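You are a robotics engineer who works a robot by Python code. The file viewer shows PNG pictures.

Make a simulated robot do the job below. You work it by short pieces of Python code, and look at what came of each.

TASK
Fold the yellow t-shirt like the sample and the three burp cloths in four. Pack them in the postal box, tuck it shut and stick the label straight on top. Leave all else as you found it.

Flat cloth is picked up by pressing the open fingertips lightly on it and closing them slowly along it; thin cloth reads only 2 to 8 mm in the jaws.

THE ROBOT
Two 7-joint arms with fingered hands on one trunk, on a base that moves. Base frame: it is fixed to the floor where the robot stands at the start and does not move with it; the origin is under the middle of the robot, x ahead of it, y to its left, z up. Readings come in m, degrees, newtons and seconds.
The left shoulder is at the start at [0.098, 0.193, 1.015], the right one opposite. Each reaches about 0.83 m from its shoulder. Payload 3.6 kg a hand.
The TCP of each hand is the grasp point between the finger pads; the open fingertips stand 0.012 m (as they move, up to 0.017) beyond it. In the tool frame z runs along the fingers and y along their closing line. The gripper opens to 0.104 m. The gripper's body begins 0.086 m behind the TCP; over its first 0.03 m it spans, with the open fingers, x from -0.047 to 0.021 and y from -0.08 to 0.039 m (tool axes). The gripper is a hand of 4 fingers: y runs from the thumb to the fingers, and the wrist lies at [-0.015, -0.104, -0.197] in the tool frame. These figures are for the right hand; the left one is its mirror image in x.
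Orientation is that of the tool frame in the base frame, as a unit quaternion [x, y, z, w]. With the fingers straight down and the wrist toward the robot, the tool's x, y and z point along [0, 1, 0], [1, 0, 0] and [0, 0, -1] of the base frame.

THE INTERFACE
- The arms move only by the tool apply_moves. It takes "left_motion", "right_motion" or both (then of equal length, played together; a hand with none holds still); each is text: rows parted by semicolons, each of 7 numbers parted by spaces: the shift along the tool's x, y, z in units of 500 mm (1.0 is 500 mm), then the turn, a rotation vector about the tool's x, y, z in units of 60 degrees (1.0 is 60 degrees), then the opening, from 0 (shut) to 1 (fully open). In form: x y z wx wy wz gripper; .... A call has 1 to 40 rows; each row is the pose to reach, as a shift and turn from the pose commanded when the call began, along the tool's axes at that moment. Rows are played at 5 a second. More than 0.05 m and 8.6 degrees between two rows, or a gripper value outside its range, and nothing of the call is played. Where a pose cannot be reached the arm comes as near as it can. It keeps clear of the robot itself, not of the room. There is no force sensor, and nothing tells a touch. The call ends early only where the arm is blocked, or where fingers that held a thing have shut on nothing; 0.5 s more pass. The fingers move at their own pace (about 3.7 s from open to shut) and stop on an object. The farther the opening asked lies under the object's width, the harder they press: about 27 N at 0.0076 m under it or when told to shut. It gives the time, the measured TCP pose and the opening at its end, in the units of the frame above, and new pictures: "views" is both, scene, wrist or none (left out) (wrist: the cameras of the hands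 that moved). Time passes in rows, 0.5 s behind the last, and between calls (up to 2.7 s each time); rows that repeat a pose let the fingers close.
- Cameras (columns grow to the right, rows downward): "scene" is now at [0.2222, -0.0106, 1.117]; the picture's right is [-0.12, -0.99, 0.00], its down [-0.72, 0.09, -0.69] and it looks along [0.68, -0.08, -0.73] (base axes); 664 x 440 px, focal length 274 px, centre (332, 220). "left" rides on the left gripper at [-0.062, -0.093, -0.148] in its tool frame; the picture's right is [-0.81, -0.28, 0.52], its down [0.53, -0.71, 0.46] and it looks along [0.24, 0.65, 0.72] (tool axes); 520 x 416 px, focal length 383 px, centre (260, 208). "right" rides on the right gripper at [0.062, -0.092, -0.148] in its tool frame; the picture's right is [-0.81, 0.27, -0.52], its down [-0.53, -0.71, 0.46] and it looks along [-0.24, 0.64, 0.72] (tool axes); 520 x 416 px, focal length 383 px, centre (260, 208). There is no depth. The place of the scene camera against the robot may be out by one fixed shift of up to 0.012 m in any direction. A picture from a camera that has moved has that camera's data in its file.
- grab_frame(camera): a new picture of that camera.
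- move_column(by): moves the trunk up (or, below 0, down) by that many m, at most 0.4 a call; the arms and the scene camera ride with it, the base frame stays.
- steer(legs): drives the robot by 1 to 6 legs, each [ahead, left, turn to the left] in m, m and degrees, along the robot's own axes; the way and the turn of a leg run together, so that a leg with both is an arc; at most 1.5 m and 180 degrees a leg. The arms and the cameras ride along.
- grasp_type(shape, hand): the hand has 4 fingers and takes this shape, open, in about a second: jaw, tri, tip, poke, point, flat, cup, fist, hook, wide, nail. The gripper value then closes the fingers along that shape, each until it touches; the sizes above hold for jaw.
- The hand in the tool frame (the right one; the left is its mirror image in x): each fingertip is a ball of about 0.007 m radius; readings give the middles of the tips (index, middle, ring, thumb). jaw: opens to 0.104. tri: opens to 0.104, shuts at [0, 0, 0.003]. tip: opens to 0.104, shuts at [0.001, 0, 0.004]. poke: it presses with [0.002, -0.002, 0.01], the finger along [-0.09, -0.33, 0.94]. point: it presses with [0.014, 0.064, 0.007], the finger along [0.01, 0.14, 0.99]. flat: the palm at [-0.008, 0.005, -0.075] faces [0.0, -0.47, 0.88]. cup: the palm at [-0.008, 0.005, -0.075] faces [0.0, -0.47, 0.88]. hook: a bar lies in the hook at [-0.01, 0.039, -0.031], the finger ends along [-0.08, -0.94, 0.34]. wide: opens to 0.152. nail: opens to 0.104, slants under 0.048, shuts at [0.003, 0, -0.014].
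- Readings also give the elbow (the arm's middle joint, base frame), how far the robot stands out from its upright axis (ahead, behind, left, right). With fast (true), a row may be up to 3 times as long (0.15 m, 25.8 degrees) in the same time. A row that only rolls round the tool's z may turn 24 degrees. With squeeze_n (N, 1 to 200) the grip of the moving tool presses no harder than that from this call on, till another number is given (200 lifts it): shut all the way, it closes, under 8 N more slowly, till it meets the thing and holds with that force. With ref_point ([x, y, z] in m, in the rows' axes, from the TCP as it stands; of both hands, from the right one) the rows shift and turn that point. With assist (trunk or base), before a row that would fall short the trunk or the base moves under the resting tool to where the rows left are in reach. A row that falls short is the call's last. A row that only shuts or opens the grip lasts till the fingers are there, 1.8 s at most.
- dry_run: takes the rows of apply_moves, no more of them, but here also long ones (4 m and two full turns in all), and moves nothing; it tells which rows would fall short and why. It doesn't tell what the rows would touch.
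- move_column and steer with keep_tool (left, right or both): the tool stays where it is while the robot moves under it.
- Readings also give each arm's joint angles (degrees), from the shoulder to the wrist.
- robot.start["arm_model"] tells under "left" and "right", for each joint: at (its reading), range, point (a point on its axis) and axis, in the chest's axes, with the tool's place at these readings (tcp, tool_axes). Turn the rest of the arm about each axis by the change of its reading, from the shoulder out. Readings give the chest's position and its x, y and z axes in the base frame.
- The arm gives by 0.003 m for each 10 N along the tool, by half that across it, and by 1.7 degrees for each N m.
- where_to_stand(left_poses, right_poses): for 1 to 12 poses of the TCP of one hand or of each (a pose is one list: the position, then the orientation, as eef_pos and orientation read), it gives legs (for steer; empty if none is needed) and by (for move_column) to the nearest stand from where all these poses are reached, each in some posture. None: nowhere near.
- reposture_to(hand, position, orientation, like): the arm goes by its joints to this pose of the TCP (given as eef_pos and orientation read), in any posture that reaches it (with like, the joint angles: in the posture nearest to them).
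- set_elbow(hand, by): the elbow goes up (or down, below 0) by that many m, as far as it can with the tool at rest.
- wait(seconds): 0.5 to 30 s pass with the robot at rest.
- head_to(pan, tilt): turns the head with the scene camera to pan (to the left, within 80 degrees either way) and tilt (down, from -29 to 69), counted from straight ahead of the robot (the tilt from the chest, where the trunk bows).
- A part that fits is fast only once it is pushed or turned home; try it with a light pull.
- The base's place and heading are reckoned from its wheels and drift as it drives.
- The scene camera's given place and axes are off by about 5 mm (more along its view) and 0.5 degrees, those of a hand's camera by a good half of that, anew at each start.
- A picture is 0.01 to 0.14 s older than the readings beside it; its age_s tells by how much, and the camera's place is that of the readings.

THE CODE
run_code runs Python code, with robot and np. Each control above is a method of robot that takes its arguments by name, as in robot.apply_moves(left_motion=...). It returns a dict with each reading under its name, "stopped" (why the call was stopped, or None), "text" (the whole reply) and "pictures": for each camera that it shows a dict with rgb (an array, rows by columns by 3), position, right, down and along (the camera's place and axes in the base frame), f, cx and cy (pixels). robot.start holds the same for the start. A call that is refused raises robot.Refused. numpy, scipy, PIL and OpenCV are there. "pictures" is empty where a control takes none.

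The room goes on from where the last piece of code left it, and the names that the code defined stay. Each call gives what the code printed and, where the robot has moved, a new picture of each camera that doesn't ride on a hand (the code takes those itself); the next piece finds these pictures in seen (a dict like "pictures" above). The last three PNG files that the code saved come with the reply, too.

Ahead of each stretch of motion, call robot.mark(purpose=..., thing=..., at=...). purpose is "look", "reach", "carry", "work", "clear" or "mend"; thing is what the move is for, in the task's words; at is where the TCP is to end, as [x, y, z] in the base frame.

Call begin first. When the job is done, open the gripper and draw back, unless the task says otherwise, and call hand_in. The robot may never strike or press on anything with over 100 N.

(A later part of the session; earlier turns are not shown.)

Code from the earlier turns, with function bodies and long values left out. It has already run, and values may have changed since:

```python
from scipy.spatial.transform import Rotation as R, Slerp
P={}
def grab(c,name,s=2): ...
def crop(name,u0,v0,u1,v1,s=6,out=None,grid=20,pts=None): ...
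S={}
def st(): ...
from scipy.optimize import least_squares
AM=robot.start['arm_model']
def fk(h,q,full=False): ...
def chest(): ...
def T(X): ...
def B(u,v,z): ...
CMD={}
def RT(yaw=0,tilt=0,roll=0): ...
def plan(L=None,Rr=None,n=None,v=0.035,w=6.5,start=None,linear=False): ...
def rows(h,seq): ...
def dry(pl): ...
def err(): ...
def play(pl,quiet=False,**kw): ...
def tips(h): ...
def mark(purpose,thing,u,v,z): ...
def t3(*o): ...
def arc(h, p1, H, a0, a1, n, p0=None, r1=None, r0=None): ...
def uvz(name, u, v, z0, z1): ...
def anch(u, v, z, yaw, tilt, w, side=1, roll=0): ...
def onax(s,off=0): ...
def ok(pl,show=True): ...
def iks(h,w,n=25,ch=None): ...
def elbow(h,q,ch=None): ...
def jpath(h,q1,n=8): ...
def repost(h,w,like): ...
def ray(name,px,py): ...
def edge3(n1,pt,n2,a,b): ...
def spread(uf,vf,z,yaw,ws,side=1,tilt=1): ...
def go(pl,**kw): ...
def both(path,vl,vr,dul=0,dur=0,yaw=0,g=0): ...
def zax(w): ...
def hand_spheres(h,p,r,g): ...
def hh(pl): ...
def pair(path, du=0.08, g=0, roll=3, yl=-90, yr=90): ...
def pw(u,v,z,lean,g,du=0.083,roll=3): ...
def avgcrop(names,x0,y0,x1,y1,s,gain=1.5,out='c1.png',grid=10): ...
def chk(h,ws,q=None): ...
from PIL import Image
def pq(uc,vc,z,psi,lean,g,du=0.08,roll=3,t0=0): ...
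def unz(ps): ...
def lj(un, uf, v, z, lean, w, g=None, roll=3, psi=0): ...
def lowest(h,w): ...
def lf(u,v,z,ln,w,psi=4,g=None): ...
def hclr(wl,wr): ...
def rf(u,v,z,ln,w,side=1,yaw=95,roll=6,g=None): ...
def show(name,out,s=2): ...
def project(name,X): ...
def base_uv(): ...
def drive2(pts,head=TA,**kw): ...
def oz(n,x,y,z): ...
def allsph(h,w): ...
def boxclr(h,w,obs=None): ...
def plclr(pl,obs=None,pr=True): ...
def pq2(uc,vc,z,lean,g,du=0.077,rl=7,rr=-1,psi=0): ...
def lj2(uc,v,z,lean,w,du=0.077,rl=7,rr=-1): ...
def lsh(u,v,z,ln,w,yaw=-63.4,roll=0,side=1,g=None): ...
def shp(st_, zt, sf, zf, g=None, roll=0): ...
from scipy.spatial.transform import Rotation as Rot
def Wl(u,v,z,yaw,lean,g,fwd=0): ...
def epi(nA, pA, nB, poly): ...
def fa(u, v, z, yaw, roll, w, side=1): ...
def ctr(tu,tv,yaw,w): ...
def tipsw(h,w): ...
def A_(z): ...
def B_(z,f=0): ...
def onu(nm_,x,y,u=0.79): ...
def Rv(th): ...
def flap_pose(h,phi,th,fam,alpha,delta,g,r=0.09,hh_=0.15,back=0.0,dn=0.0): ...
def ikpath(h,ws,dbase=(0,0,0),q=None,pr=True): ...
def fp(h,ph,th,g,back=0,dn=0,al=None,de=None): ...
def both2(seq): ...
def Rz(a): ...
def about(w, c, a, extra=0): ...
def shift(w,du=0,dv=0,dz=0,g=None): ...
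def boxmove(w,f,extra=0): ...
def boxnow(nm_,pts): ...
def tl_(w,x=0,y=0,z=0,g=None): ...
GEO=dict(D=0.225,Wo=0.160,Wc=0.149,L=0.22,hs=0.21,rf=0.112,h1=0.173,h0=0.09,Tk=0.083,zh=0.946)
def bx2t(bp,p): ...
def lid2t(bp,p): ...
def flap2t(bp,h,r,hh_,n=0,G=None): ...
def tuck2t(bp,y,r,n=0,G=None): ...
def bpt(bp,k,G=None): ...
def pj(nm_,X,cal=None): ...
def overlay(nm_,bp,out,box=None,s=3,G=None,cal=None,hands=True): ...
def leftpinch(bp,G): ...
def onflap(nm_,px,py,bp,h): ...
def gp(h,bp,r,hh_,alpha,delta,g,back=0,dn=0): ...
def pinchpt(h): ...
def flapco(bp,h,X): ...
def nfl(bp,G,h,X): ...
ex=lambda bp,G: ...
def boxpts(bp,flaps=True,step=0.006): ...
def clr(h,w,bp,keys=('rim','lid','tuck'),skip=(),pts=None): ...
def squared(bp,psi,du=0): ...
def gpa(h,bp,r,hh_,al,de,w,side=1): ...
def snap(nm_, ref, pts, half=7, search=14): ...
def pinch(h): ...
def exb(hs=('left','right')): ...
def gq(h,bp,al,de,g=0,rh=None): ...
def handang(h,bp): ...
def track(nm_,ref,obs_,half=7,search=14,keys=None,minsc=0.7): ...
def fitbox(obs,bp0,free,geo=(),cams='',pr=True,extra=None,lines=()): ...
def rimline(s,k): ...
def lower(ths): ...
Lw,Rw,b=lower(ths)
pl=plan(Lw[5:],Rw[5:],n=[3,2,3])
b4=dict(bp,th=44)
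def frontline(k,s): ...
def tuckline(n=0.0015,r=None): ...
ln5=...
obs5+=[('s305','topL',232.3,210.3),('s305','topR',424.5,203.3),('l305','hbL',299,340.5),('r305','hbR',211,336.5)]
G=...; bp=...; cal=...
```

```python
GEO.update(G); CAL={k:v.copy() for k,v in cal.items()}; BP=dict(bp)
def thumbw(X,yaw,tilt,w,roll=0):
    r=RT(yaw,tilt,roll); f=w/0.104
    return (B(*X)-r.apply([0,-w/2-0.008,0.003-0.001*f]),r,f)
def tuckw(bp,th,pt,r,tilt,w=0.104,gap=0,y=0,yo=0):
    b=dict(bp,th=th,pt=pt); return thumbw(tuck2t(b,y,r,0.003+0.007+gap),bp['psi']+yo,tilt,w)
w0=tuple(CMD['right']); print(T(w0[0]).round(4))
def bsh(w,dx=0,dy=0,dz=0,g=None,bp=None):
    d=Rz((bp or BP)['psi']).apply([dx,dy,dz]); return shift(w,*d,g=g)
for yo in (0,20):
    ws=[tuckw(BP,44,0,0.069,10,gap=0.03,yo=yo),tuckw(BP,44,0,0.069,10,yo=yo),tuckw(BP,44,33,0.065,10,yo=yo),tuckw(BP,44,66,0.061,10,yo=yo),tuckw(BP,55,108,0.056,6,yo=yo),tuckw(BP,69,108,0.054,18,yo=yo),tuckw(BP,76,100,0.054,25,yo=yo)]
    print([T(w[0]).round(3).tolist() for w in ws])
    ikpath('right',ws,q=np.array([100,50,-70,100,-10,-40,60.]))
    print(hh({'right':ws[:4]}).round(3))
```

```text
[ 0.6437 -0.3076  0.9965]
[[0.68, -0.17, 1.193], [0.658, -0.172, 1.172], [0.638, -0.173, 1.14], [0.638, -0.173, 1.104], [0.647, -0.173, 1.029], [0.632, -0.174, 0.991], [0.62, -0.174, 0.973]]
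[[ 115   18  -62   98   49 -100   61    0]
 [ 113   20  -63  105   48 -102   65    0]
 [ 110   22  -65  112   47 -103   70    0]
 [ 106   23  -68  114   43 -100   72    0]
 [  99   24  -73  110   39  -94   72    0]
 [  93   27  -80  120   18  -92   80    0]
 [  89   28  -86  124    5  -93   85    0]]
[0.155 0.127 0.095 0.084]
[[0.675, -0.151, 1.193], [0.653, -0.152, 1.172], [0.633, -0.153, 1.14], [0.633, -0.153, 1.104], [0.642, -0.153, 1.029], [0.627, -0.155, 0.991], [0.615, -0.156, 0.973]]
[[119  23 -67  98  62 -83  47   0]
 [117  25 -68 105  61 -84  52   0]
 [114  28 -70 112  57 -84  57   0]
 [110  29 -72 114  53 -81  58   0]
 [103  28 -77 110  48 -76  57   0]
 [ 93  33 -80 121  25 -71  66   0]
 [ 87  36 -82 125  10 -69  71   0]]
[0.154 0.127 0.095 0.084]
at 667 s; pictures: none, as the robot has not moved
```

```python
def mix(w0,w1,s,pos=None,g=None):
    r=Slerp([0,1],Rot.concatenate([w0[1],w1[1]]))(s)
    return (w0[0]+(w1[0]-w0[0])*s if pos is None else B(*pos),r,w0[2]+(w1[2]-w0[2])*s if g is None else g/0.104)
wpre=tuckw(BP,44,0,0.066,10,gap=0.028,yo=8)
print(np.degrees((wpre[1]*w0[1].inv()).magnitude()),T(wpre[0]))
w1=bsh(w0,-0.002,-0.004,0.001,0.032); w2=bsh(w0,-0.05,-0.006,0.022,0.048)
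ws=[w1,w2,mix(w0,wpre,0.16,(0.575,-0.36,1.055),0.064),mix(w0,wpre,0.42,(0.585,-0.392,1.14),0.085),mix(w0,wpre,0.70,(0.625,-0.335,1.215),0.104),mix(w0,wpre,0.9,(0.665,-0.235,1.215),0.104),wpre]
pl=plan(None,ws,n=[5,3,3,4,4,4,4])
bfree=dict(BP,pr=91); pts=boxpts(bfree)
for i,w in enumerate(pl['right']): print(i,T(w[0]).round(3),clr('right',w,bfree,('rim','lid','tuck','right'),pts=pts))
print(hh(pl).round(3)); ikpath('right',pl['right'][::2]); print(ok(pl))
```

```text
103.62302775220624 [ 0.6793 -0.1622  1.1894]
0 [ 0.644 -0.308  0.997] {'rim': (0.018, 20), 'lid': (0.062, 0), 'tuck': (0.088, 2), 'right': (-0.004, 10)}
1 [ 0.643 -0.309  0.997] {'rim': (0.019, 20), 'lid': (0.061, 0), 'tuck': (0.088, 2), 'right': (-0.005, 0)}
2 [ 0.643 -0.31   0.997] {'rim': (0.02, 20), 'lid': (0.061, 0), 'tuck': (0.088, 2), 'right': (-0.002, 0)}
3 [ 0.643 -0.311  0.997] {'rim': (0.021, 20), 'lid': (0.061, 0), 'tuck': (0.088, 2), 'right': (0.002, 0)}
4 [ 0.642 -0.312  0.998] {'rim': (0.022, 20), 'lid': (0.061, 0), 'tuck': (0.088, 1), 'right': (0.006, 0)}
5 [ 0.631 -0.313  1.001] {'rim': (0.027, 20), 'lid': (0.066, 0), 'tuck': (0.086, 1), 'right': (0.009, 0)}
6 [ 0.611 -0.315  1.009] {'rim': (0.036, 20), 'lid': (0.075, 0), 'tuck': (0.084, 0), 'right': (0.012, 0)}
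7 [ 0.594 -0.317  1.019] {'rim': (0.047, 20), 'lid': (0.081, 0), 'tuck': (0.083, 0), 'right': (0.021, 10)}
8 [ 0.585 -0.327  1.029] {'rim': (0.064, 20), 'lid': (0.081, 0), 'tuck': (0.081, 0), 'right': (0.036, 0)}
9 [ 0.578 -0.345  1.041] {'rim': (0.077, 30), 'lid': (0.085, 0), 'tuck': (0.084, 0), 'right': (0.042, 30)}
10 [ 0.575 -0.36   1.055] {'rim': (0.09, 30), 'lid': (0.089, 0), 'tuck': (0.086, 0), 'right': (0.052, 30)}
11 [ 0.576 -0.371  1.073] {'rim': (0.106, 30), 'lid': (0.09, 0), 'tuck': (0.084, 0), 'right': (0.063, 30)}
12 [ 0.578 -0.381  1.095] {'rim': (0.125, 30), 'lid': (0.095, 0), 'tuck': (0.083, 30), 'right': (0.075, 30)}
13 [ 0.581 -0.389  1.118] {'rim': (0.147, 30), 'lid': (0.098, 30), 'tuck': (0.074, 30), 'right': (0.089, 30)}
14 [ 0.585 -0.392  1.14 ] {'rim': (0.167, 30), 'lid': (0.102, 30), 'tuck': (0.065, 30), 'right': (0.101, 30)}
15 [ 0.592 -0.386  1.163] {'rim': (0.187, 30), 'lid': (0.104, 30), 'tuck': (0.052, 30), 'right': (0.108, 30)}
16 [ 0.602 -0.373  1.187] {'rim': (0.209, 30), 'lid': (0.107, 30), 'tuck': (0.038, 30), 'right': (0.111, 30)}
17 [ 0.614 -0.354  1.207] {'rim': (0.227, 30), 'lid': (0.11, 30), 'tuck': (0.031, 30), 'right': (0.115, 30)}
18 [ 0.625 -0.335  1.215] {'rim': (0.235, 30), 'lid': (0.11, 30), 'tuck': (0.03, 30), 'right': (0.115, 30)}
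19 [ 0.636 -0.313  1.215] {'rim': (0.237, 30), 'lid': (0.105, 30), 'tuck': (0.026, 30), 'right': (0.111, 30)}
20 [ 0.647 -0.286  1.215] {'rim': (0.239, 30), 'lid': (0.1, 30), 'tuck': (0.026, 30), 'right': (0.112, 30)}
21 [ 0.658 -0.259  1.215] {'rim': (0.242, 30), 'lid': (0.096, 30), 'tuck': (0.03, 30), 'right': (0.118, 30)}
22 [ 0.665 -0.235  1.215] {'rim': (0.246, 30), 'lid': (0.095, 30), 'tuck': (0.035, 30), 'right': (0.129, 30)}
23 [ 0.67  -0.215  1.213] {'rim': (0.246, 30), 'lid': (0.092, 30), 'tuck': (0.037, 30), 'right': (0.138, 30)}
24 [ 0.675 -0.195  1.207] {'rim': (0.242, 30), 'lid': (0.086, 30), 'tuck': (0.038, 30), 'right': (0.147, 30)}
25 [ 0.678 -0.178  1.199] {'rim': (0.237, 30), 'lid': (0.079, 30), 'tuck': (0.036, 30), 'right': (0.155, 30)}
26 [ 0.679 -0.162  1.189] {'rim': (0.229, 30), 'lid': (0.07, 30), 'tuck': (0.032, 30), 'right': (0.162, 30)}
[0.037 0.038 0.038 0.04  0.041 0.042 0.046 0.053 0.08  0.114 0.144 0.175
 0.199 0.213 0.225 0.229 0.229 0.226 0.221 0.211 0.2   0.19  0.184 0.177
 0.169 0.161 0.153]
[[ 52  33 -66 118 -53 -94 160   0]
 [ 52  33 -66 118 -52 -94 160   0]
 [ 51  34 -66 119 -52 -94 160   0]
 [ 49  36 -67 126 -55 -98 158   0]
 [ 49  43 -67 136 -52 -98 152   0]
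 [ 64  58 -79 142 -40 -97 154  17]
 [ 80  72 -82 142 -23 -78 150  48]
 [106  82 -84 142  13 -60 127  45]
 [126  77 -85 142  39 -67 106   9]
 [133  65 -84 132  54 -71  90   0]
 [135  53 -85 123  60 -73  82   0]
 [137  40 -86 111  66 -75  73   0]
 [136  32 -87 104  67 -76  69   0]
 [135  25 -89  98  68 -76  66   0]]
right hand would fall short: row 11, 12, 13, 14, 15, 16, 17, 18, 19, 20, 21, 22, 23, 24, 25, 26, 27 (row 11: joint 4 at its end (1 is at the shoulder); short by 0.01 m and 2.0 degrees; another posture of the arm reaches the last pose; with assist the robot looks for a place from which the rows are in reach)
False
at 667 s; pictures: scene
```

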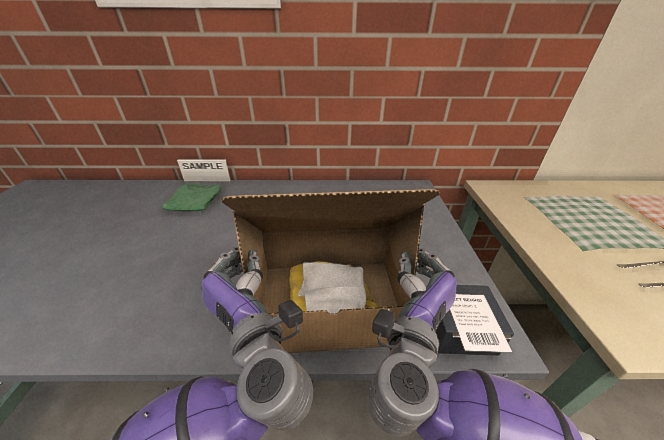

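```python
from scipy.spatial import cKDTree
from scipy.optimize import minimize
def shoulder(h):
    c,C=chest(); return T(c+C@np.array(AM[h]['point'][1]))
def wristp(h,w): return T(w[0]+w[1].apply([-0.015 if h=='right' else 0.015,-0.104,-0.197]))
print(shoulder('right'),shoulder('left'))
print([round(float(np.linalg.norm(wristp('right',w)-shoulder('right'))),3) for w in pl['right'][::2]])
import time
_loc={}
def hs_fast(h,w):
    key=(h,round(w[2],2))
    if key not in _loc:
        A=hand_spheres(h,np.zeros(3),Rot.identity(),key[1]); _loc[key]=(np.array([B(*a[:3]) for a in A]),A[:,3])
    L_,rad=_loc[key]; return T(w[1].apply(L_)+w[0]),rad
a,rad=hs_fast('right',w0); print(np.abs(a-hand_spheres('right',*w0)[:,:3]).max())
def optpath(h,wa,wb,N,tree,gs,other=None,cl=0.025,dmin=0.30,dmax=0.60,init=None,M=4,wrot=0.25,zmin=None,cl0=None):
    # smooth path wa->wb with M free knots; returns poses
    sl=Slerp([0,1],Rot.concatenate([wa[1],wb[1]])); sh=shoulder(h); pa,pb=T(wa[0]),T(wb[0]); kn=np.linspace(0,1,M+2); ts=np.linspace(0,1,N+1)
    from scipy.interpolate import CubicSpline
    def build(x):
        X=np.vstack([np.zeros(6),x.reshape(M,6),np.zeros(6)]); D=CubicSpline(kn,X,bc_type='natural')(ts)
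        pos=pa+(pb-pa)*ts[:,None]+D[:,:3]; rot=Rot.from_rotvec(D[:,3:]/wrot)*sl(ts)
        return pos,rot
    def f(x):
        pos,rot=build(x); r=[np.diff(pos,axis=0).ravel()*3,(rot[1:]*rot[:-1].inv()).as_rotvec().ravel()*wrot*3]; pen=[]
        for i in range(1,N):
            w=(B(*pos[i]),rot[i],gs[i]/0.104); a,rad=hs_fast(h,w); c=cl if cl0 is None else min(cl,cl0+0.008*min(i,N-i))
            d=tree.query(a)[0]-rad; pen.append(max(0,c-d.min())); dd=np.linalg.norm(wristp(h,w)-sh); pen+=[max(0,dmin-dd),max(0,dd-dmax)]
            if other is not None: pen.append(max(0,0.035-(np.linalg.norm(a[:,None]-other[0][None],axis=2)-rad[:,None]-other[1][None]).min()))
            if zmin is not None: pen.append(max(0,zmin-(a[:,2]-rad).min()))
        return np.r_[np.concatenate(r),np.array(pen)*30]
    x0=np.zeros((M,6))
    if init is not None: x0[:,:3]=np.array(init)-(pa+(pb-pa)*kn[1:-1,None])
    s=least_squares(f,x0.ravel(),diff_step=None,x_scale=0.05,max_nfev=40); pos,rot=build(s.x)
    return [(B(*pos[i]),rot[i],gs[i]/0.104) for i in range(1,N+1)]
```

```text
[ 0.1734 -0.3693  1.2118] [0.1741 0.0159 1.2117]
[0.359, 0.358, 0.356, 0.325, 0.282, 0.233, 0.203, 0.204, 0.242, 0.297, 0.341, 0.388, 0.416, 0.438]
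1.1102230246251565e-16
at 667 s; pictures: none, as the robot has not moved
```

```python
pts=boxpts(bfree); tree=cKDTree(np.vstack(list(pts.values())))
w2=bsh(w0,-0.048,-0.006,0.018,0.048)
N=19; gs=np.minimum(0.104,0.048+0.0054*np.arange(N+1))
t0=time.time()
path=optpath('right',w2,wpre,N,tree,gs,other=hs_fast('left',CMD['left']),cl=0.022,dmin=0.29,init=[(0.61,-0.39,1.04),(0.66,-0.42,1.12),(0.68,-0.37,1.19),(0.68,-0.27,1.2)],cl0=0.01)
print(time.time()-t0)
pl=plan(None,[w1,w2],n=[5,3]); pl['right']+=path
prev=w0
for i,w in enumerate(pl['right']):
    print(i,T(w[0]).round(3),round(np.linalg.norm(w[0]-prev[0]),3),round(np.degrees((w[1]*prev[1].inv()).magnitude()),1),clr('right',w,bfree,('rim','lid','tuck','right'),pts=pts)); prev=w
print(hh(pl).round(3)); ikpath('right',pl['right'][::2]); print(ok(pl))
```

```text
3.3365530967712402
0 [ 0.644 -0.308  0.997] 0.0 0.0 {'rim': (0.018, 20), 'lid': (0.062, 0), 'tuck': (0.088, 2), 'right': (-0.004, 10)}
1 [ 0.643 -0.309  0.997] 0.001 0.0 {'rim': (0.019, 20), 'lid': (0.061, 0), 'tuck': (0.088, 2), 'right': (-0.005, 0)}
2 [ 0.643 -0.31   0.997] 0.001 0.0 {'rim': (0.02, 20), 'lid': (0.061, 0), 'tuck': (0.088, 2), 'right': (-0.002, 0)}
3 [ 0.643 -0.311  0.997] 0.001 0.0 {'rim': (0.021, 20), 'lid': (0.061, 0), 'tuck': (0.088, 2), 'right': (0.002, 0)}
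4 [ 0.642 -0.312  0.998] 0.001 0.0 {'rim': (0.022, 20), 'lid': (0.061, 0), 'tuck': (0.088, 1), 'right': (0.006, 0)}
5 [ 0.634 -0.313  1.   ] 0.008 0.0 {'rim': (0.027, 20), 'lid': (0.065, 0), 'tuck': (0.087, 1), 'right': (0.01, 0)}
6 [ 0.617 -0.315  1.007] 0.018 0.0 {'rim': (0.034, 20), 'lid': (0.072, 0), 'tuck': (0.084, 0), 'right': (0.013, 0)}
7 [ 0.596 -0.317  1.015] 0.022 0.0 {'rim': (0.043, 20), 'lid': (0.082, 0), 'tuck': (0.085, 0), 'right': (0.02, 0)}
8 [ 0.595 -0.333  1.02 ] 0.017 6.4 {'rim': (0.056, 31), 'lid': (0.083, 0), 'tuck': (0.085, 0), 'right': (0.025, 30)}
9 [ 0.595 -0.348  1.025] 0.016 6.2 {'rim': (0.059, 31), 'lid': (0.084, 0), 'tuck': (0.085, 0), 'right': (0.022, 30)}
10 [ 0.599 -0.361  1.033] 0.015 5.8 {'rim': (0.062, 31), 'lid': (0.085, 0), 'tuck': (0.085, 0), 'right': (0.022, 30)}
11 [ 0.608 -0.371  1.042] 0.017 5.5 {'rim': (0.068, 32), 'lid': (0.083, 0), 'tuck': (0.084, 0), 'right': (0.022, 30)}
12 [ 0.624 -0.378  1.054] 0.021 5.5 {'rim': (0.079, 34), 'lid': (0.08, 30), 'tuck': (0.081, 0), 'right': (0.022, 30)}
13 [ 0.642 -0.381  1.069] 0.024 5.8 {'rim': (0.092, 30), 'lid': (0.064, 30), 'tuck': (0.066, 30), 'right': (0.022, 30)}
14 [ 0.661 -0.382  1.087] 0.026 6.1 {'rim': (0.108, 30), 'lid': (0.047, 30), 'tuck': (0.05, 30), 'right': (0.023, 30)}
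15 [ 0.677 -0.38   1.107] 0.025 6.1 {'rim': (0.126, 30), 'lid': (0.033, 30), 'tuck': (0.035, 30), 'right': (0.024, 30)}
16 [ 0.688 -0.377  1.127] 0.024 6.1 {'rim': (0.145, 30), 'lid': (0.025, 30), 'tuck': (0.025, 30), 'right': (0.024, 30)}
17 [ 0.695 -0.37   1.147] 0.022 6.0 {'rim': (0.163, 30), 'lid': (0.024, 30), 'tuck': (0.022, 30), 'right': (0.025, 30)}
18 [ 0.699 -0.359  1.163] 0.02 5.8 {'rim': (0.179, 30), 'lid': (0.03, 30), 'tuck': (0.022, 30), 'right': (0.032, 30)}
19 [ 0.699 -0.341  1.174] 0.021 5.6 {'rim': (0.191, 30), 'lid': (0.036, 30), 'tuck': (0.022, 30), 'right': (0.039, 30)}
20 [ 0.698 -0.317  1.179] 0.024 5.5 {'rim': (0.198, 30), 'lid': (0.043, 30), 'tuck': (0.025, 30), 'right': (0.048, 30)}
21 [ 0.695 -0.291  1.181] 0.027 5.4 {'rim': (0.205, 30), 'lid': (0.046, 30), 'tuck': (0.025, 30), 'right': (0.061, 30)}
22 [ 0.691 -0.263  1.181] 0.028 5.3 {'rim': (0.213, 30), 'lid': (0.049, 30), 'tuck': (0.025, 30), 'right': (0.079, 30)}
23 [ 0.688 -0.236  1.182] 0.027 5.4 {'rim': (0.215, 30), 'lid': (0.053, 30), 'tuck': (0.025, 30), 'right': (0.099, 30)}
24 [ 0.685 -0.211  1.184] 0.026 5.4 {'rim': (0.219, 30), 'lid': (0.058, 30), 'tuck': (0.026, 30), 'right': (0.12, 30)}
25 [ 0.682 -0.186  1.187] 0.025 5.5 {'rim': (0.224, 30), 'lid': (0.064, 30), 'tuck': (0.028, 30), 'right': (0.141, 30)}
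26 [ 0.679 -0.162  1.189] 0.024 5.5 {'rim': (0.229, 30), 'lid': (0.07, 30), 'tuck': (0.032, 30), 'right': (0.162, 30)}
[0.037 0.038 0.039 0.04  0.041 0.042 0.045 0.052 0.088 0.121 0.146 0.165
 0.182 0.196 0.205 0.216 0.229 0.24  0.246 0.244 0.23  0.212 0.195 0.179
 0.167 0.159 0.153]
[[ 52  33 -66 118 -53 -94 160   0]
 [ 52  33 -66 118 -52 -94 160   0]
 [ 51  34 -66 119 -52 -94 160   0]
 [ 50  36 -67 125 -54 -97 158   0]
 [ 48  45 -68 132 -56 -93 159   0]
 [ 49  59 -68 134 -55 -81 163   0]
 [ 55  68 -66 134 -46 -68 159   0]
 [ 68  71 -64 132 -24 -57 143   0]
 [ 84  70 -64 129   5 -52 119   0]
 [ 99  66 -65 125  29 -56  95   0]
 [108  57 -67 121  41 -65  82   0]
 [114  46 -70 116  48 -75  76   0]
 [120  34 -73 109  54 -81  69   0]
 [124  23 -74  98  60 -86  61   0]]
True
at 667 s; pictures: scene
```

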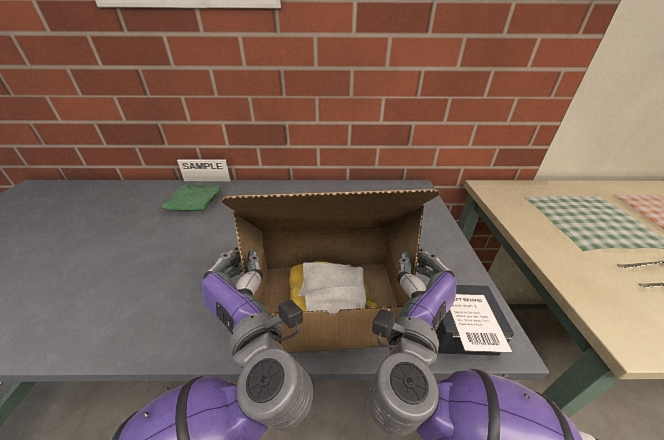

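```python
mark('reach','tuck flap of the postal box',*T(wpre[0]))
go(pl)
grab('scene','s306',0); grab('right','r306',0); grab('left','l306',0)
overlay('s306',BP,'a.png',(170,120,490,420),3); overlay('r306',BP,'b.png',None,2); overlay('l306',BP,'c.png',None,2)
print(S['right_fingertips'])
```

```text
["right joints allow a turn about the tool's z of: [110.0, -120.0]"]
rows 27 clock 673.4
left at [ 0.635  -0.0347  1.0086] off mm [-0.5 -0.8  1.6] deg 0.38 w 0.0032 jaw q [44.4, 26.8, -56.2, 119.5, -58.5, -95.0, 151.6]
right at [ 0.6775 -0.1627  1.1899] off mm [-1.8 -0.6  0.5] deg 0.29 w 0.1018 jaw q [121.3, 22.2, -70.4, 98.6, 57.9, -89.1, 59.6]
[[0.0061, 0.0578, 0.0025], [-0.0115, 0.0594, 0.0035], [-0.0285, 0.06, -0.0003], [0.0002, -0.0587, 0.002]]
at 673 s; pictures: scene, a.png, b.png, c.png
```

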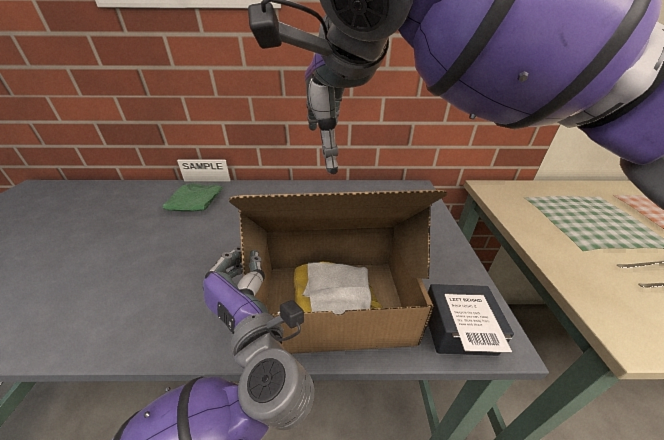

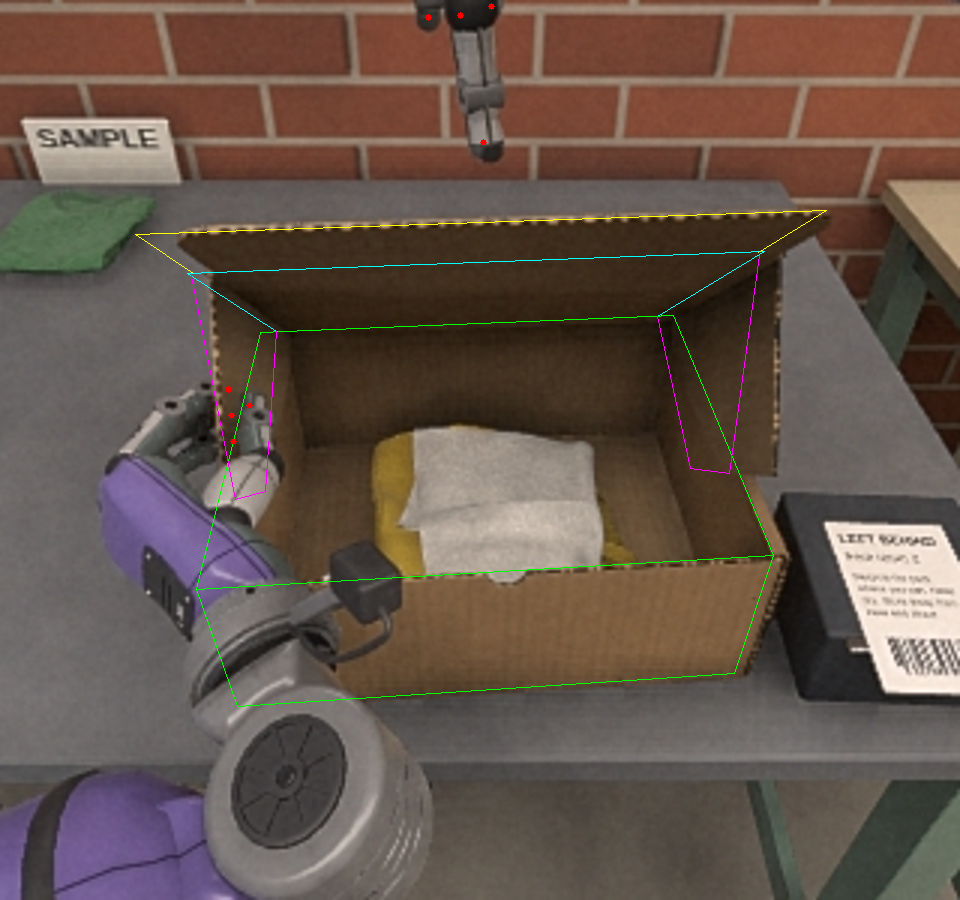

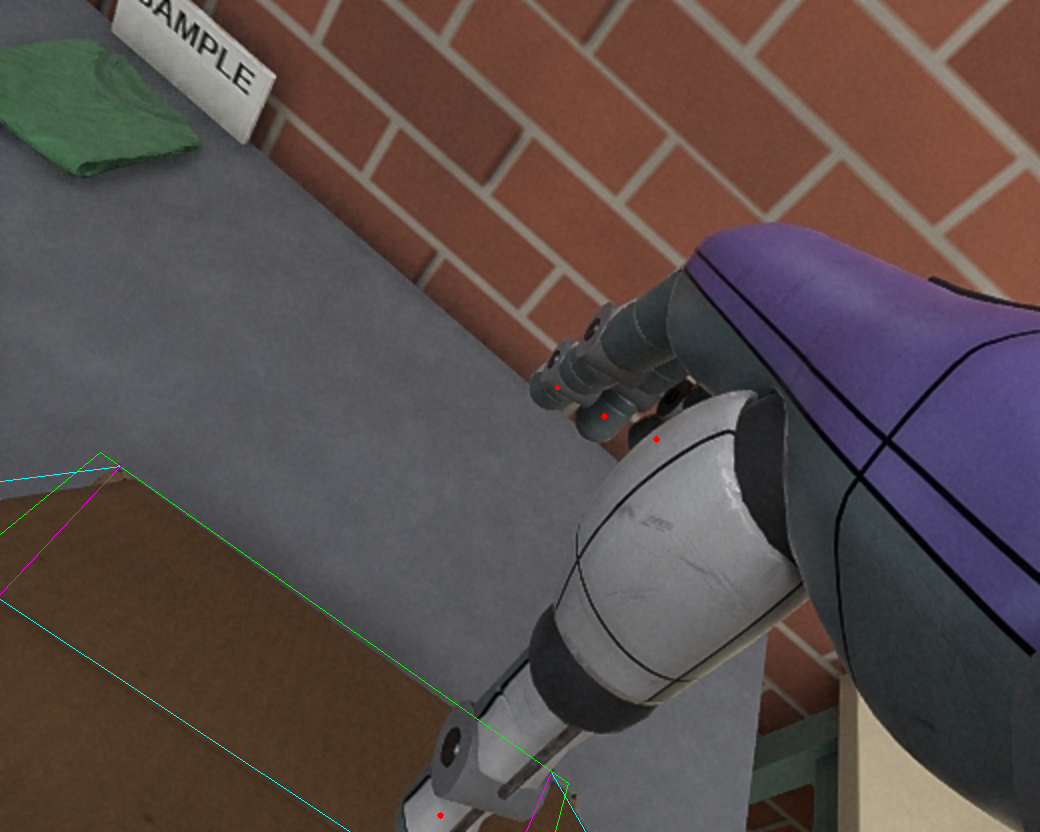

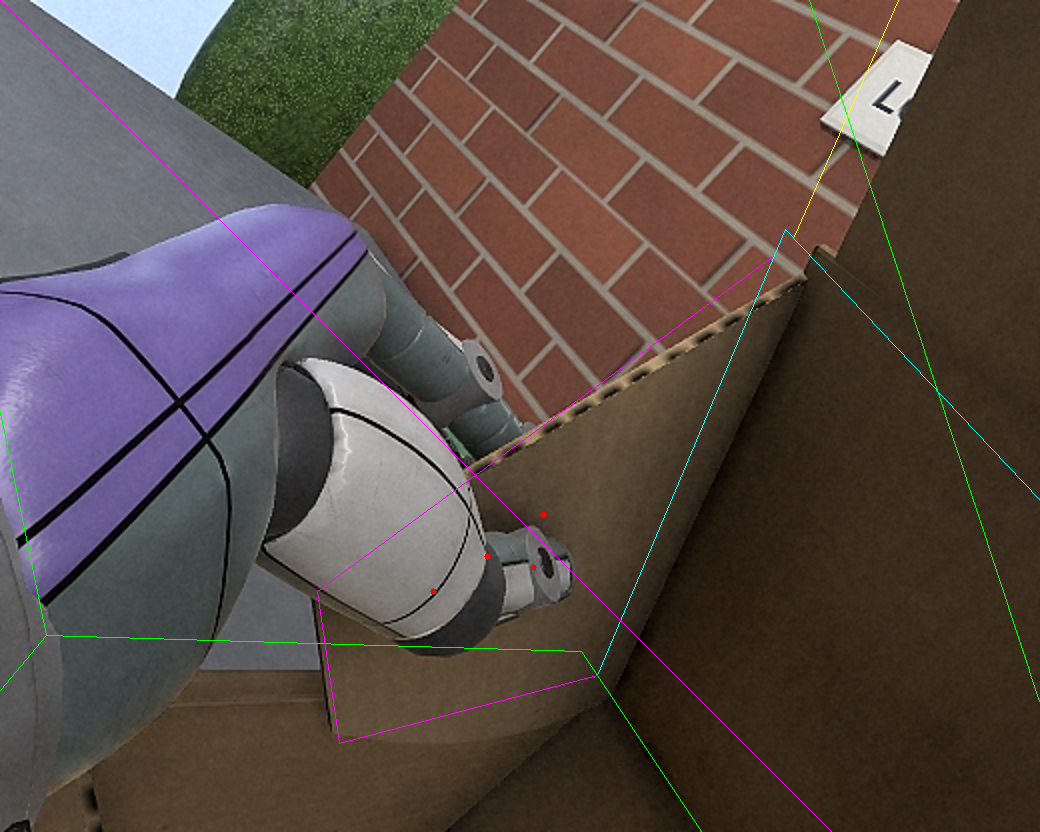

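```python
crop('s306',380,180,460,320,8,'a.png',grid=10); crop('s306',220,150,350,225,9,'b.png',grid=10); crop('l306',20,310,330,416,4,'c.png',grid=20)
```

```text
at 673 s; pictures: a.png, b.png, c.png
```

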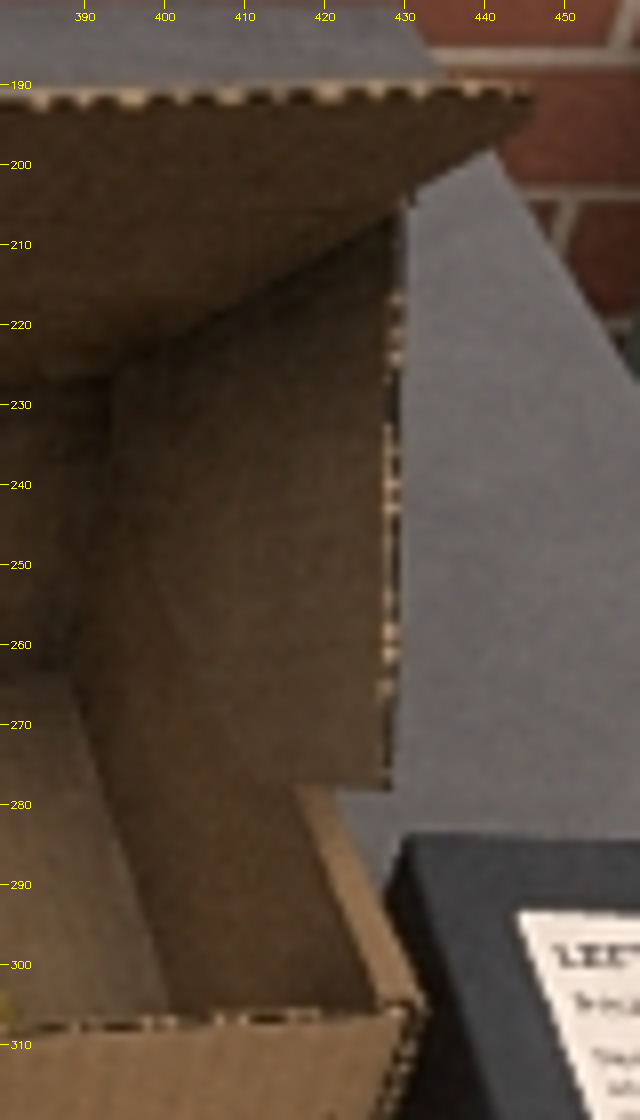

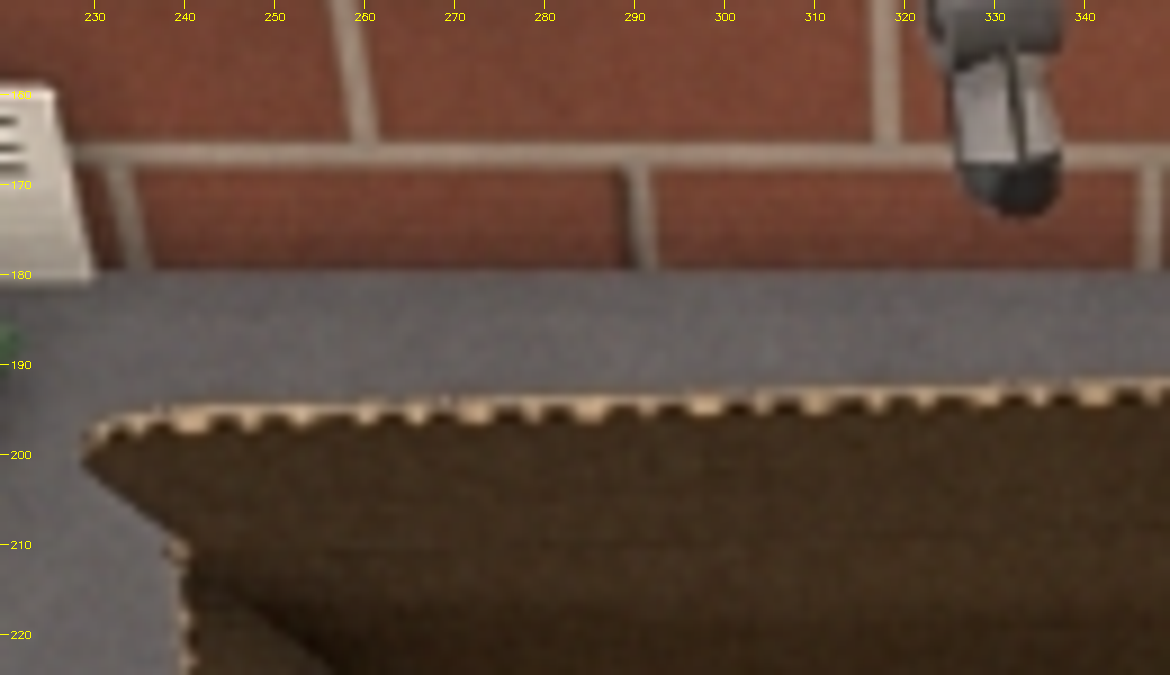

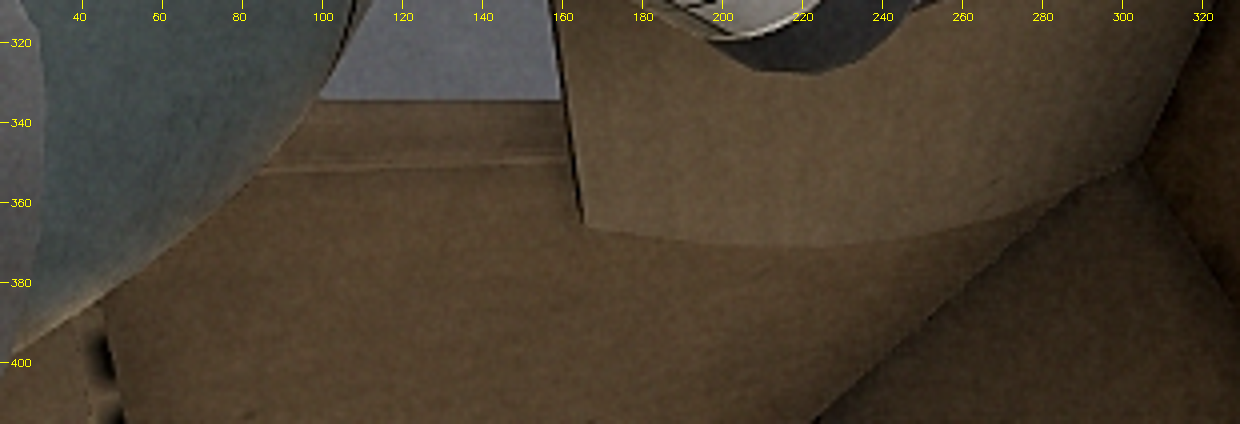

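```python
obs6=[('s306','topL',238.2,211.2),('s306','topR',431,205),('s306','fuR',427,278),('s306','FR',433,306),('s306',tips('right')[3],331.8,168.0),('l306','topL',407.5,125.5),('l306','fsL',402.5,139.5),('l306','flL',165.5,366),('l306','hbL',304.5,349),('r306','hbL',62,238.5)]
ln6=[('l306',rimline(1,'Wi'),[(87,352.5),(160,349.5)]),('l306',rimline(1,'Wo'),[(100,334),(158,334)]),('l306',frontline('Di',1),[(45.5,387),(51,415)]),
('s306',rimline(-1,'Wi'),[(417,279),(426.5,304)]),('s306',rimline(-1,'Wo'),[(421.5,279)]),('s306',tuckline(),[(241,196.3),(330,193.3),(438,190.3)])]
bp,G,cal=fitbox(obs6[:-1],dict(BP,pl=90,pr=89),['u','v','psi','th','pl','pr'],geo=('Tk',),cams='s',extra=exb(('left',)),lines=ln6)
print(flapco(bp,'left',pinch('left')).round(4))
def tuckco(bp,X):
    o=tuck2t(bp,0,0,0); return np.array([(X-o)@(tuck2t(bp,*e)-o) for e in np.eye(3)])
print(tuckco(bp,tips('right')[3]).round(4))
overlay('r306',bp,'b.png',None,2,G,cal); overlay('s306',bp,'a.png',(170,120,490,420),3,G,cal)
```

```text
{'u': 0.7907, 'v': -0.1736, 'psi': 3.441, 'th': 44.0086, 'pl': 89.8491, 'pr': 89.8885, 'pt': 0.0}
{'Tk': 0.0785}
s [-0.0041  0.0038  0.0001  0.2566 -0.2047  0.1253]
[('s306', 'topL', [0.4, -0.1]), ('s306', 'topR', [-0.2, -0.3]), ('s306', 'fuR', [0.0, 0.6]), ('s306', 'FR', [-0.2, 0.1]), ('s306', '.', [-0.6, -0.1]), ('l306', 'topL', [0.7, -0.0]), ('l306', 'fsL', [-0.6, -0.5]), ('l306', 'flL', [-0.3, 0.1]), ('l306', 'hbL', [0.8, -0.7])]
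lines [ 0.3  0.2 -0.3 -0.4  0.1 -0.3  0.1 -0.6 -0.1 -0.1  0.2 -0. ]
extra [-0.09]
[0.0613 0.1453 0.0014]
[0.0093 0.0659 0.0394]
at 673 s; pictures: b.png, a.png
```

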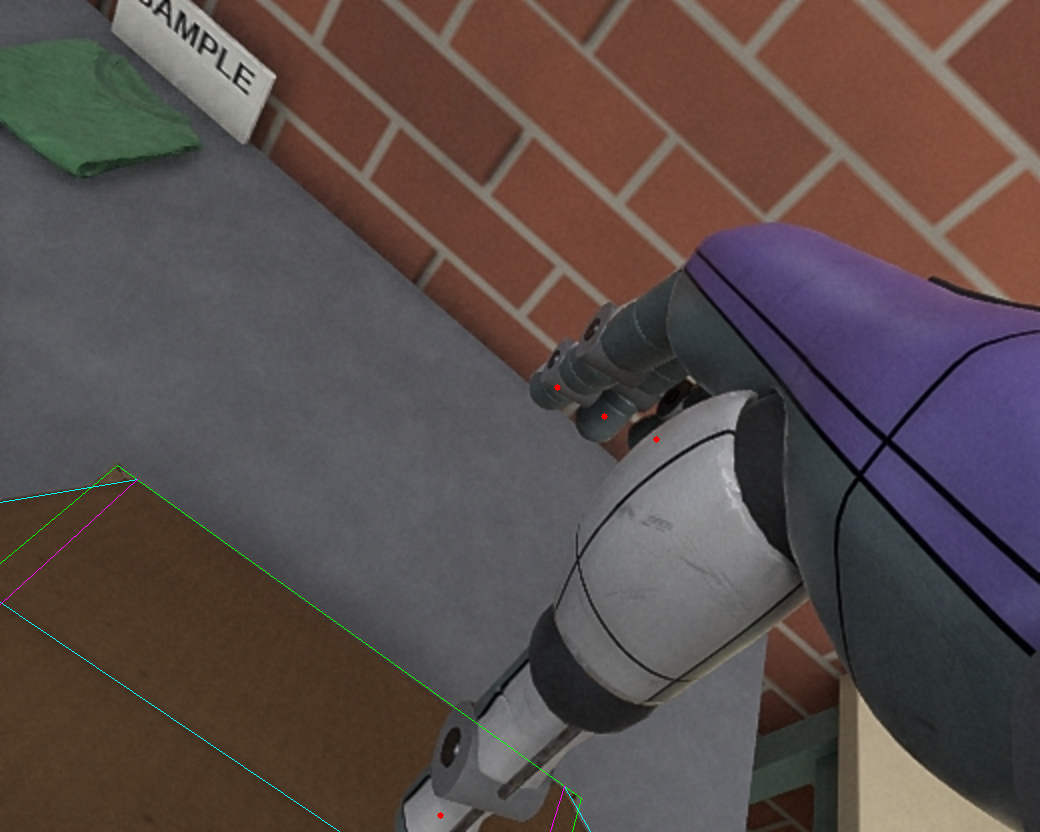

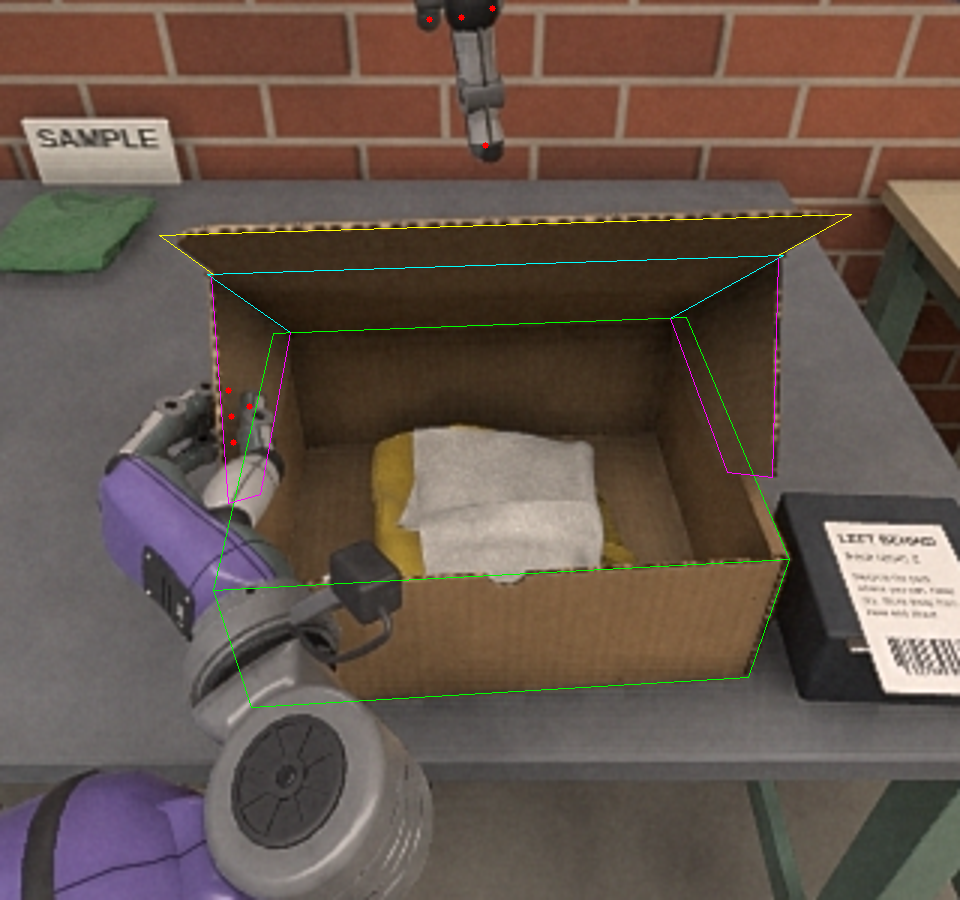

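```python
GEO.update(G); CAL={k:v.copy() for k,v in cal.items()}; BP=dict(bp)
ws=[tuckw(BP,44,0,0.067,10,yo=8,y=0.002)]+[tuckw(BP,44,pt,0.067-0.004*pt/72,10,yo=8) for pt in (14,28,42,57,72)]
pl=plan(None,ws,n=[3,2,2,2,2,3])
b5=dict(BP,pt=70); print(clr('left',tuple(CMD['left']),b5,('tuck',)),hh(pl).min())
mark('work','tuck flap of the postal box',*T(ws[-1][0]))
go(pl)
grab('scene','s307',0); grab('right','r307',0); grab('left','l307',0)
overlay('s307',b5,'a.png',(170,120,490,420),3); overlay('r307',b5,'b.png',None,2); show('l307','c.png')
print(S['right_fingertips'],tuckco(b5,tips('right')[3]).round(4))
```

```text
{'tuck': (0.039, 54)} 0.08537098799720484
["right joints allow a turn about the tool's z of: [120.0, -210.0]"]
rows 14 clock 676.7
left at [ 0.6353 -0.034   1.0059] off mm [-0.2 -0.2 -1.1] deg 0.21 w 0.0022 jaw q [44.3, 26.9, -56.3, 119.2, -58.5, -94.9, 151.9]
right at [ 0.6339 -0.1755  1.1018] off mm [-2.  -0.8  4.9] deg 0.97 w 0.104 jaw q [112.4, 28.5, -74.8, 115.2, 50.6, -89.3, 70.1]
[[0.0061, 0.0578, 0.0025], [-0.0115, 0.0594, 0.0035], [-0.0285, 0.06, -0.0003], [-0.0009, -0.0631, 0.0003]] [-0.0022  0.0653  0.0165]
at 677 s; pictures: scene, a.png, b.png, c.png
```

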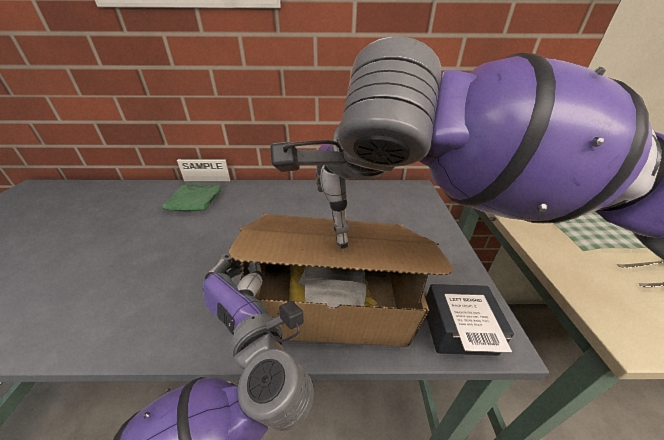

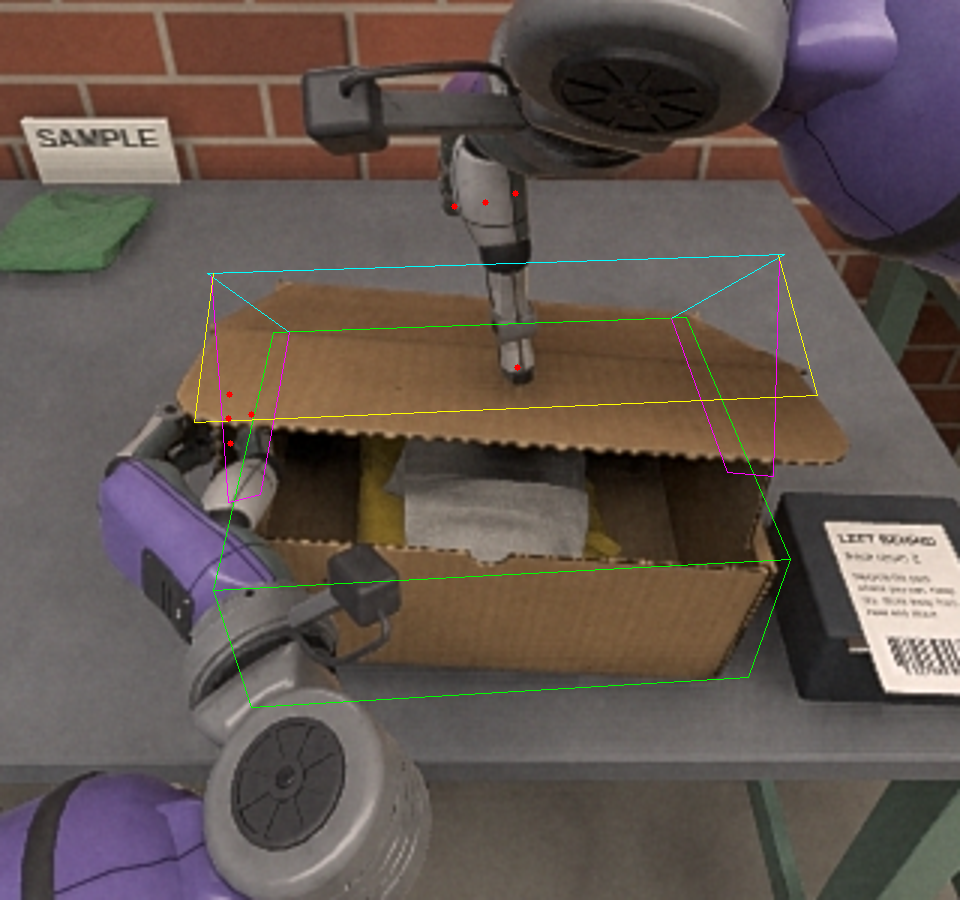

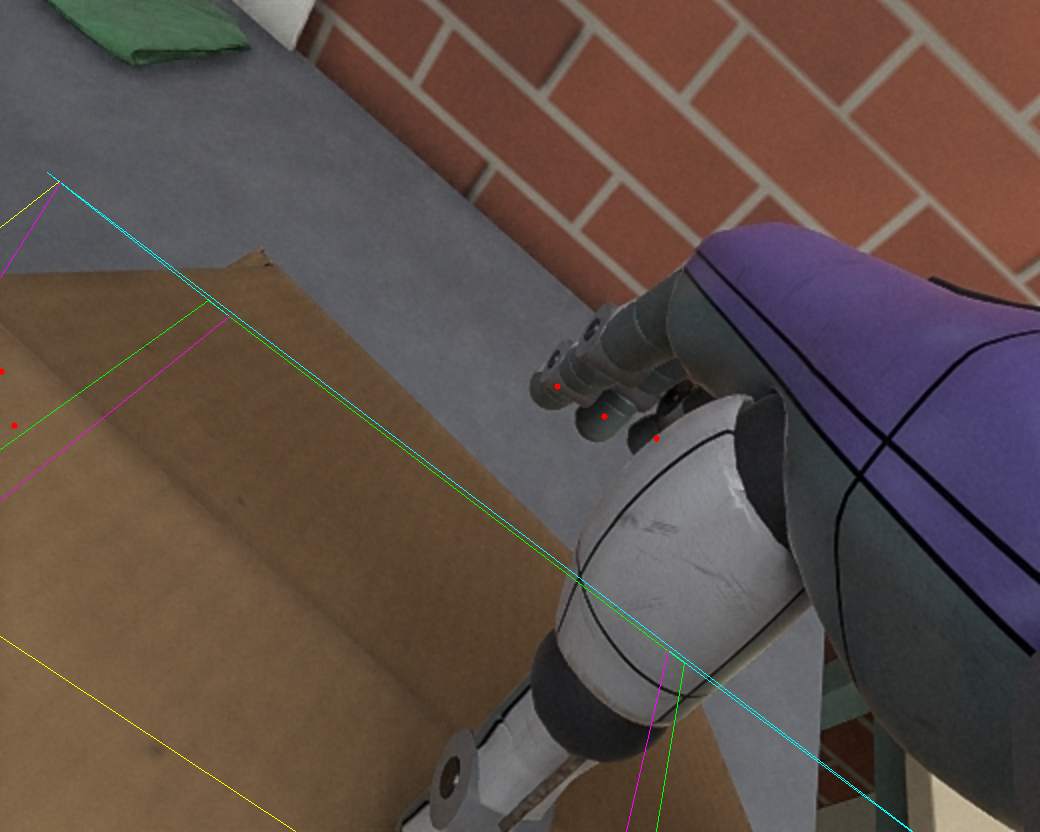

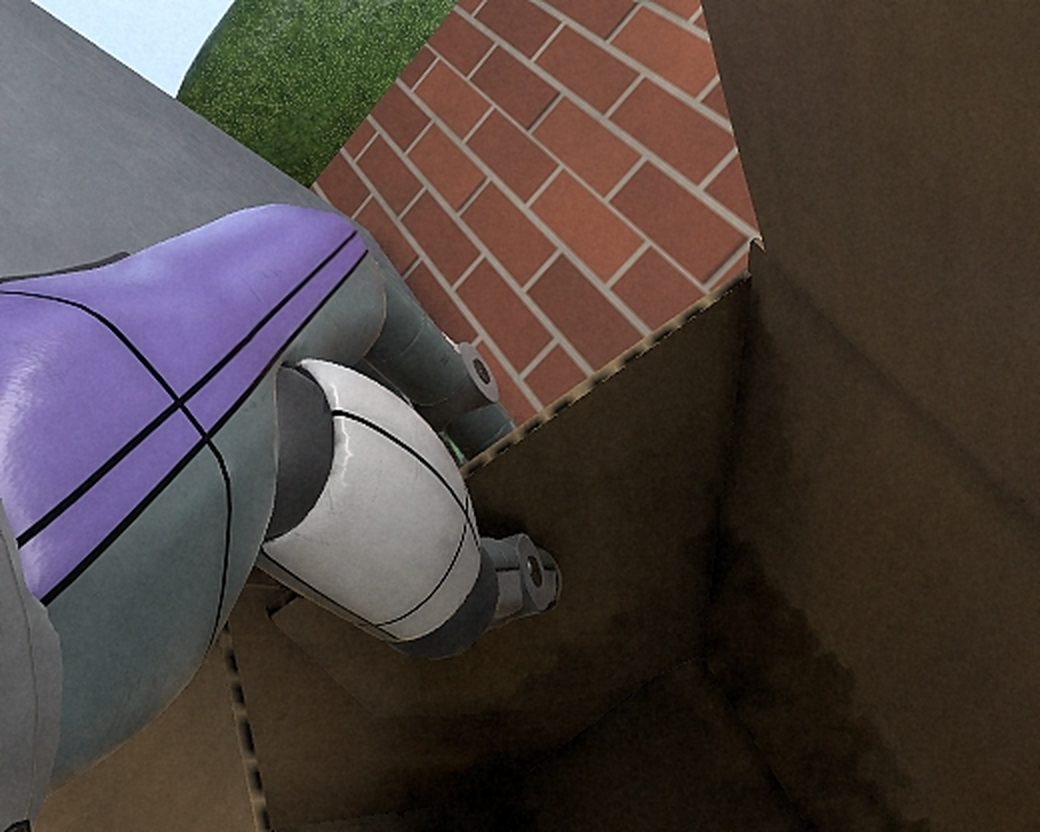

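```python
def Rbox(bp): return Rz(bp['psi'])*Rot.from_rotvec([np.radians(bp.get('rx',0)),0,0])*Rot.from_rotvec([0,np.radians(bp.get('ry',0)),0])
def bx2t(bp,p): return Rbox(bp).apply(p)+np.array([bp['u'],bp['v'],bp.get('z',GEO['zh'])])
crop('s307',220,200,350,330,8,'a.png',grid=10); crop('s307',340,205,470,355,7,'b.png',grid=10)
a=P['l307']['rgb'].astype(float); Image.fromarray(np.clip(a*2.8,0,255).astype(np.uint8)).resize((1040,832),Image.LANCZOS).save('c.png')
print(S['left_fingertips'])
```

```text
[[-0.0062, 0.0073, 0.0034], [0.0117, 0.0069, 0.0038], [0.0263, 0.0042, -0.0001], [0.0028, -0.0067, 0.0013]]
at 677 s; pictures: a.png, b.png, c.png
```

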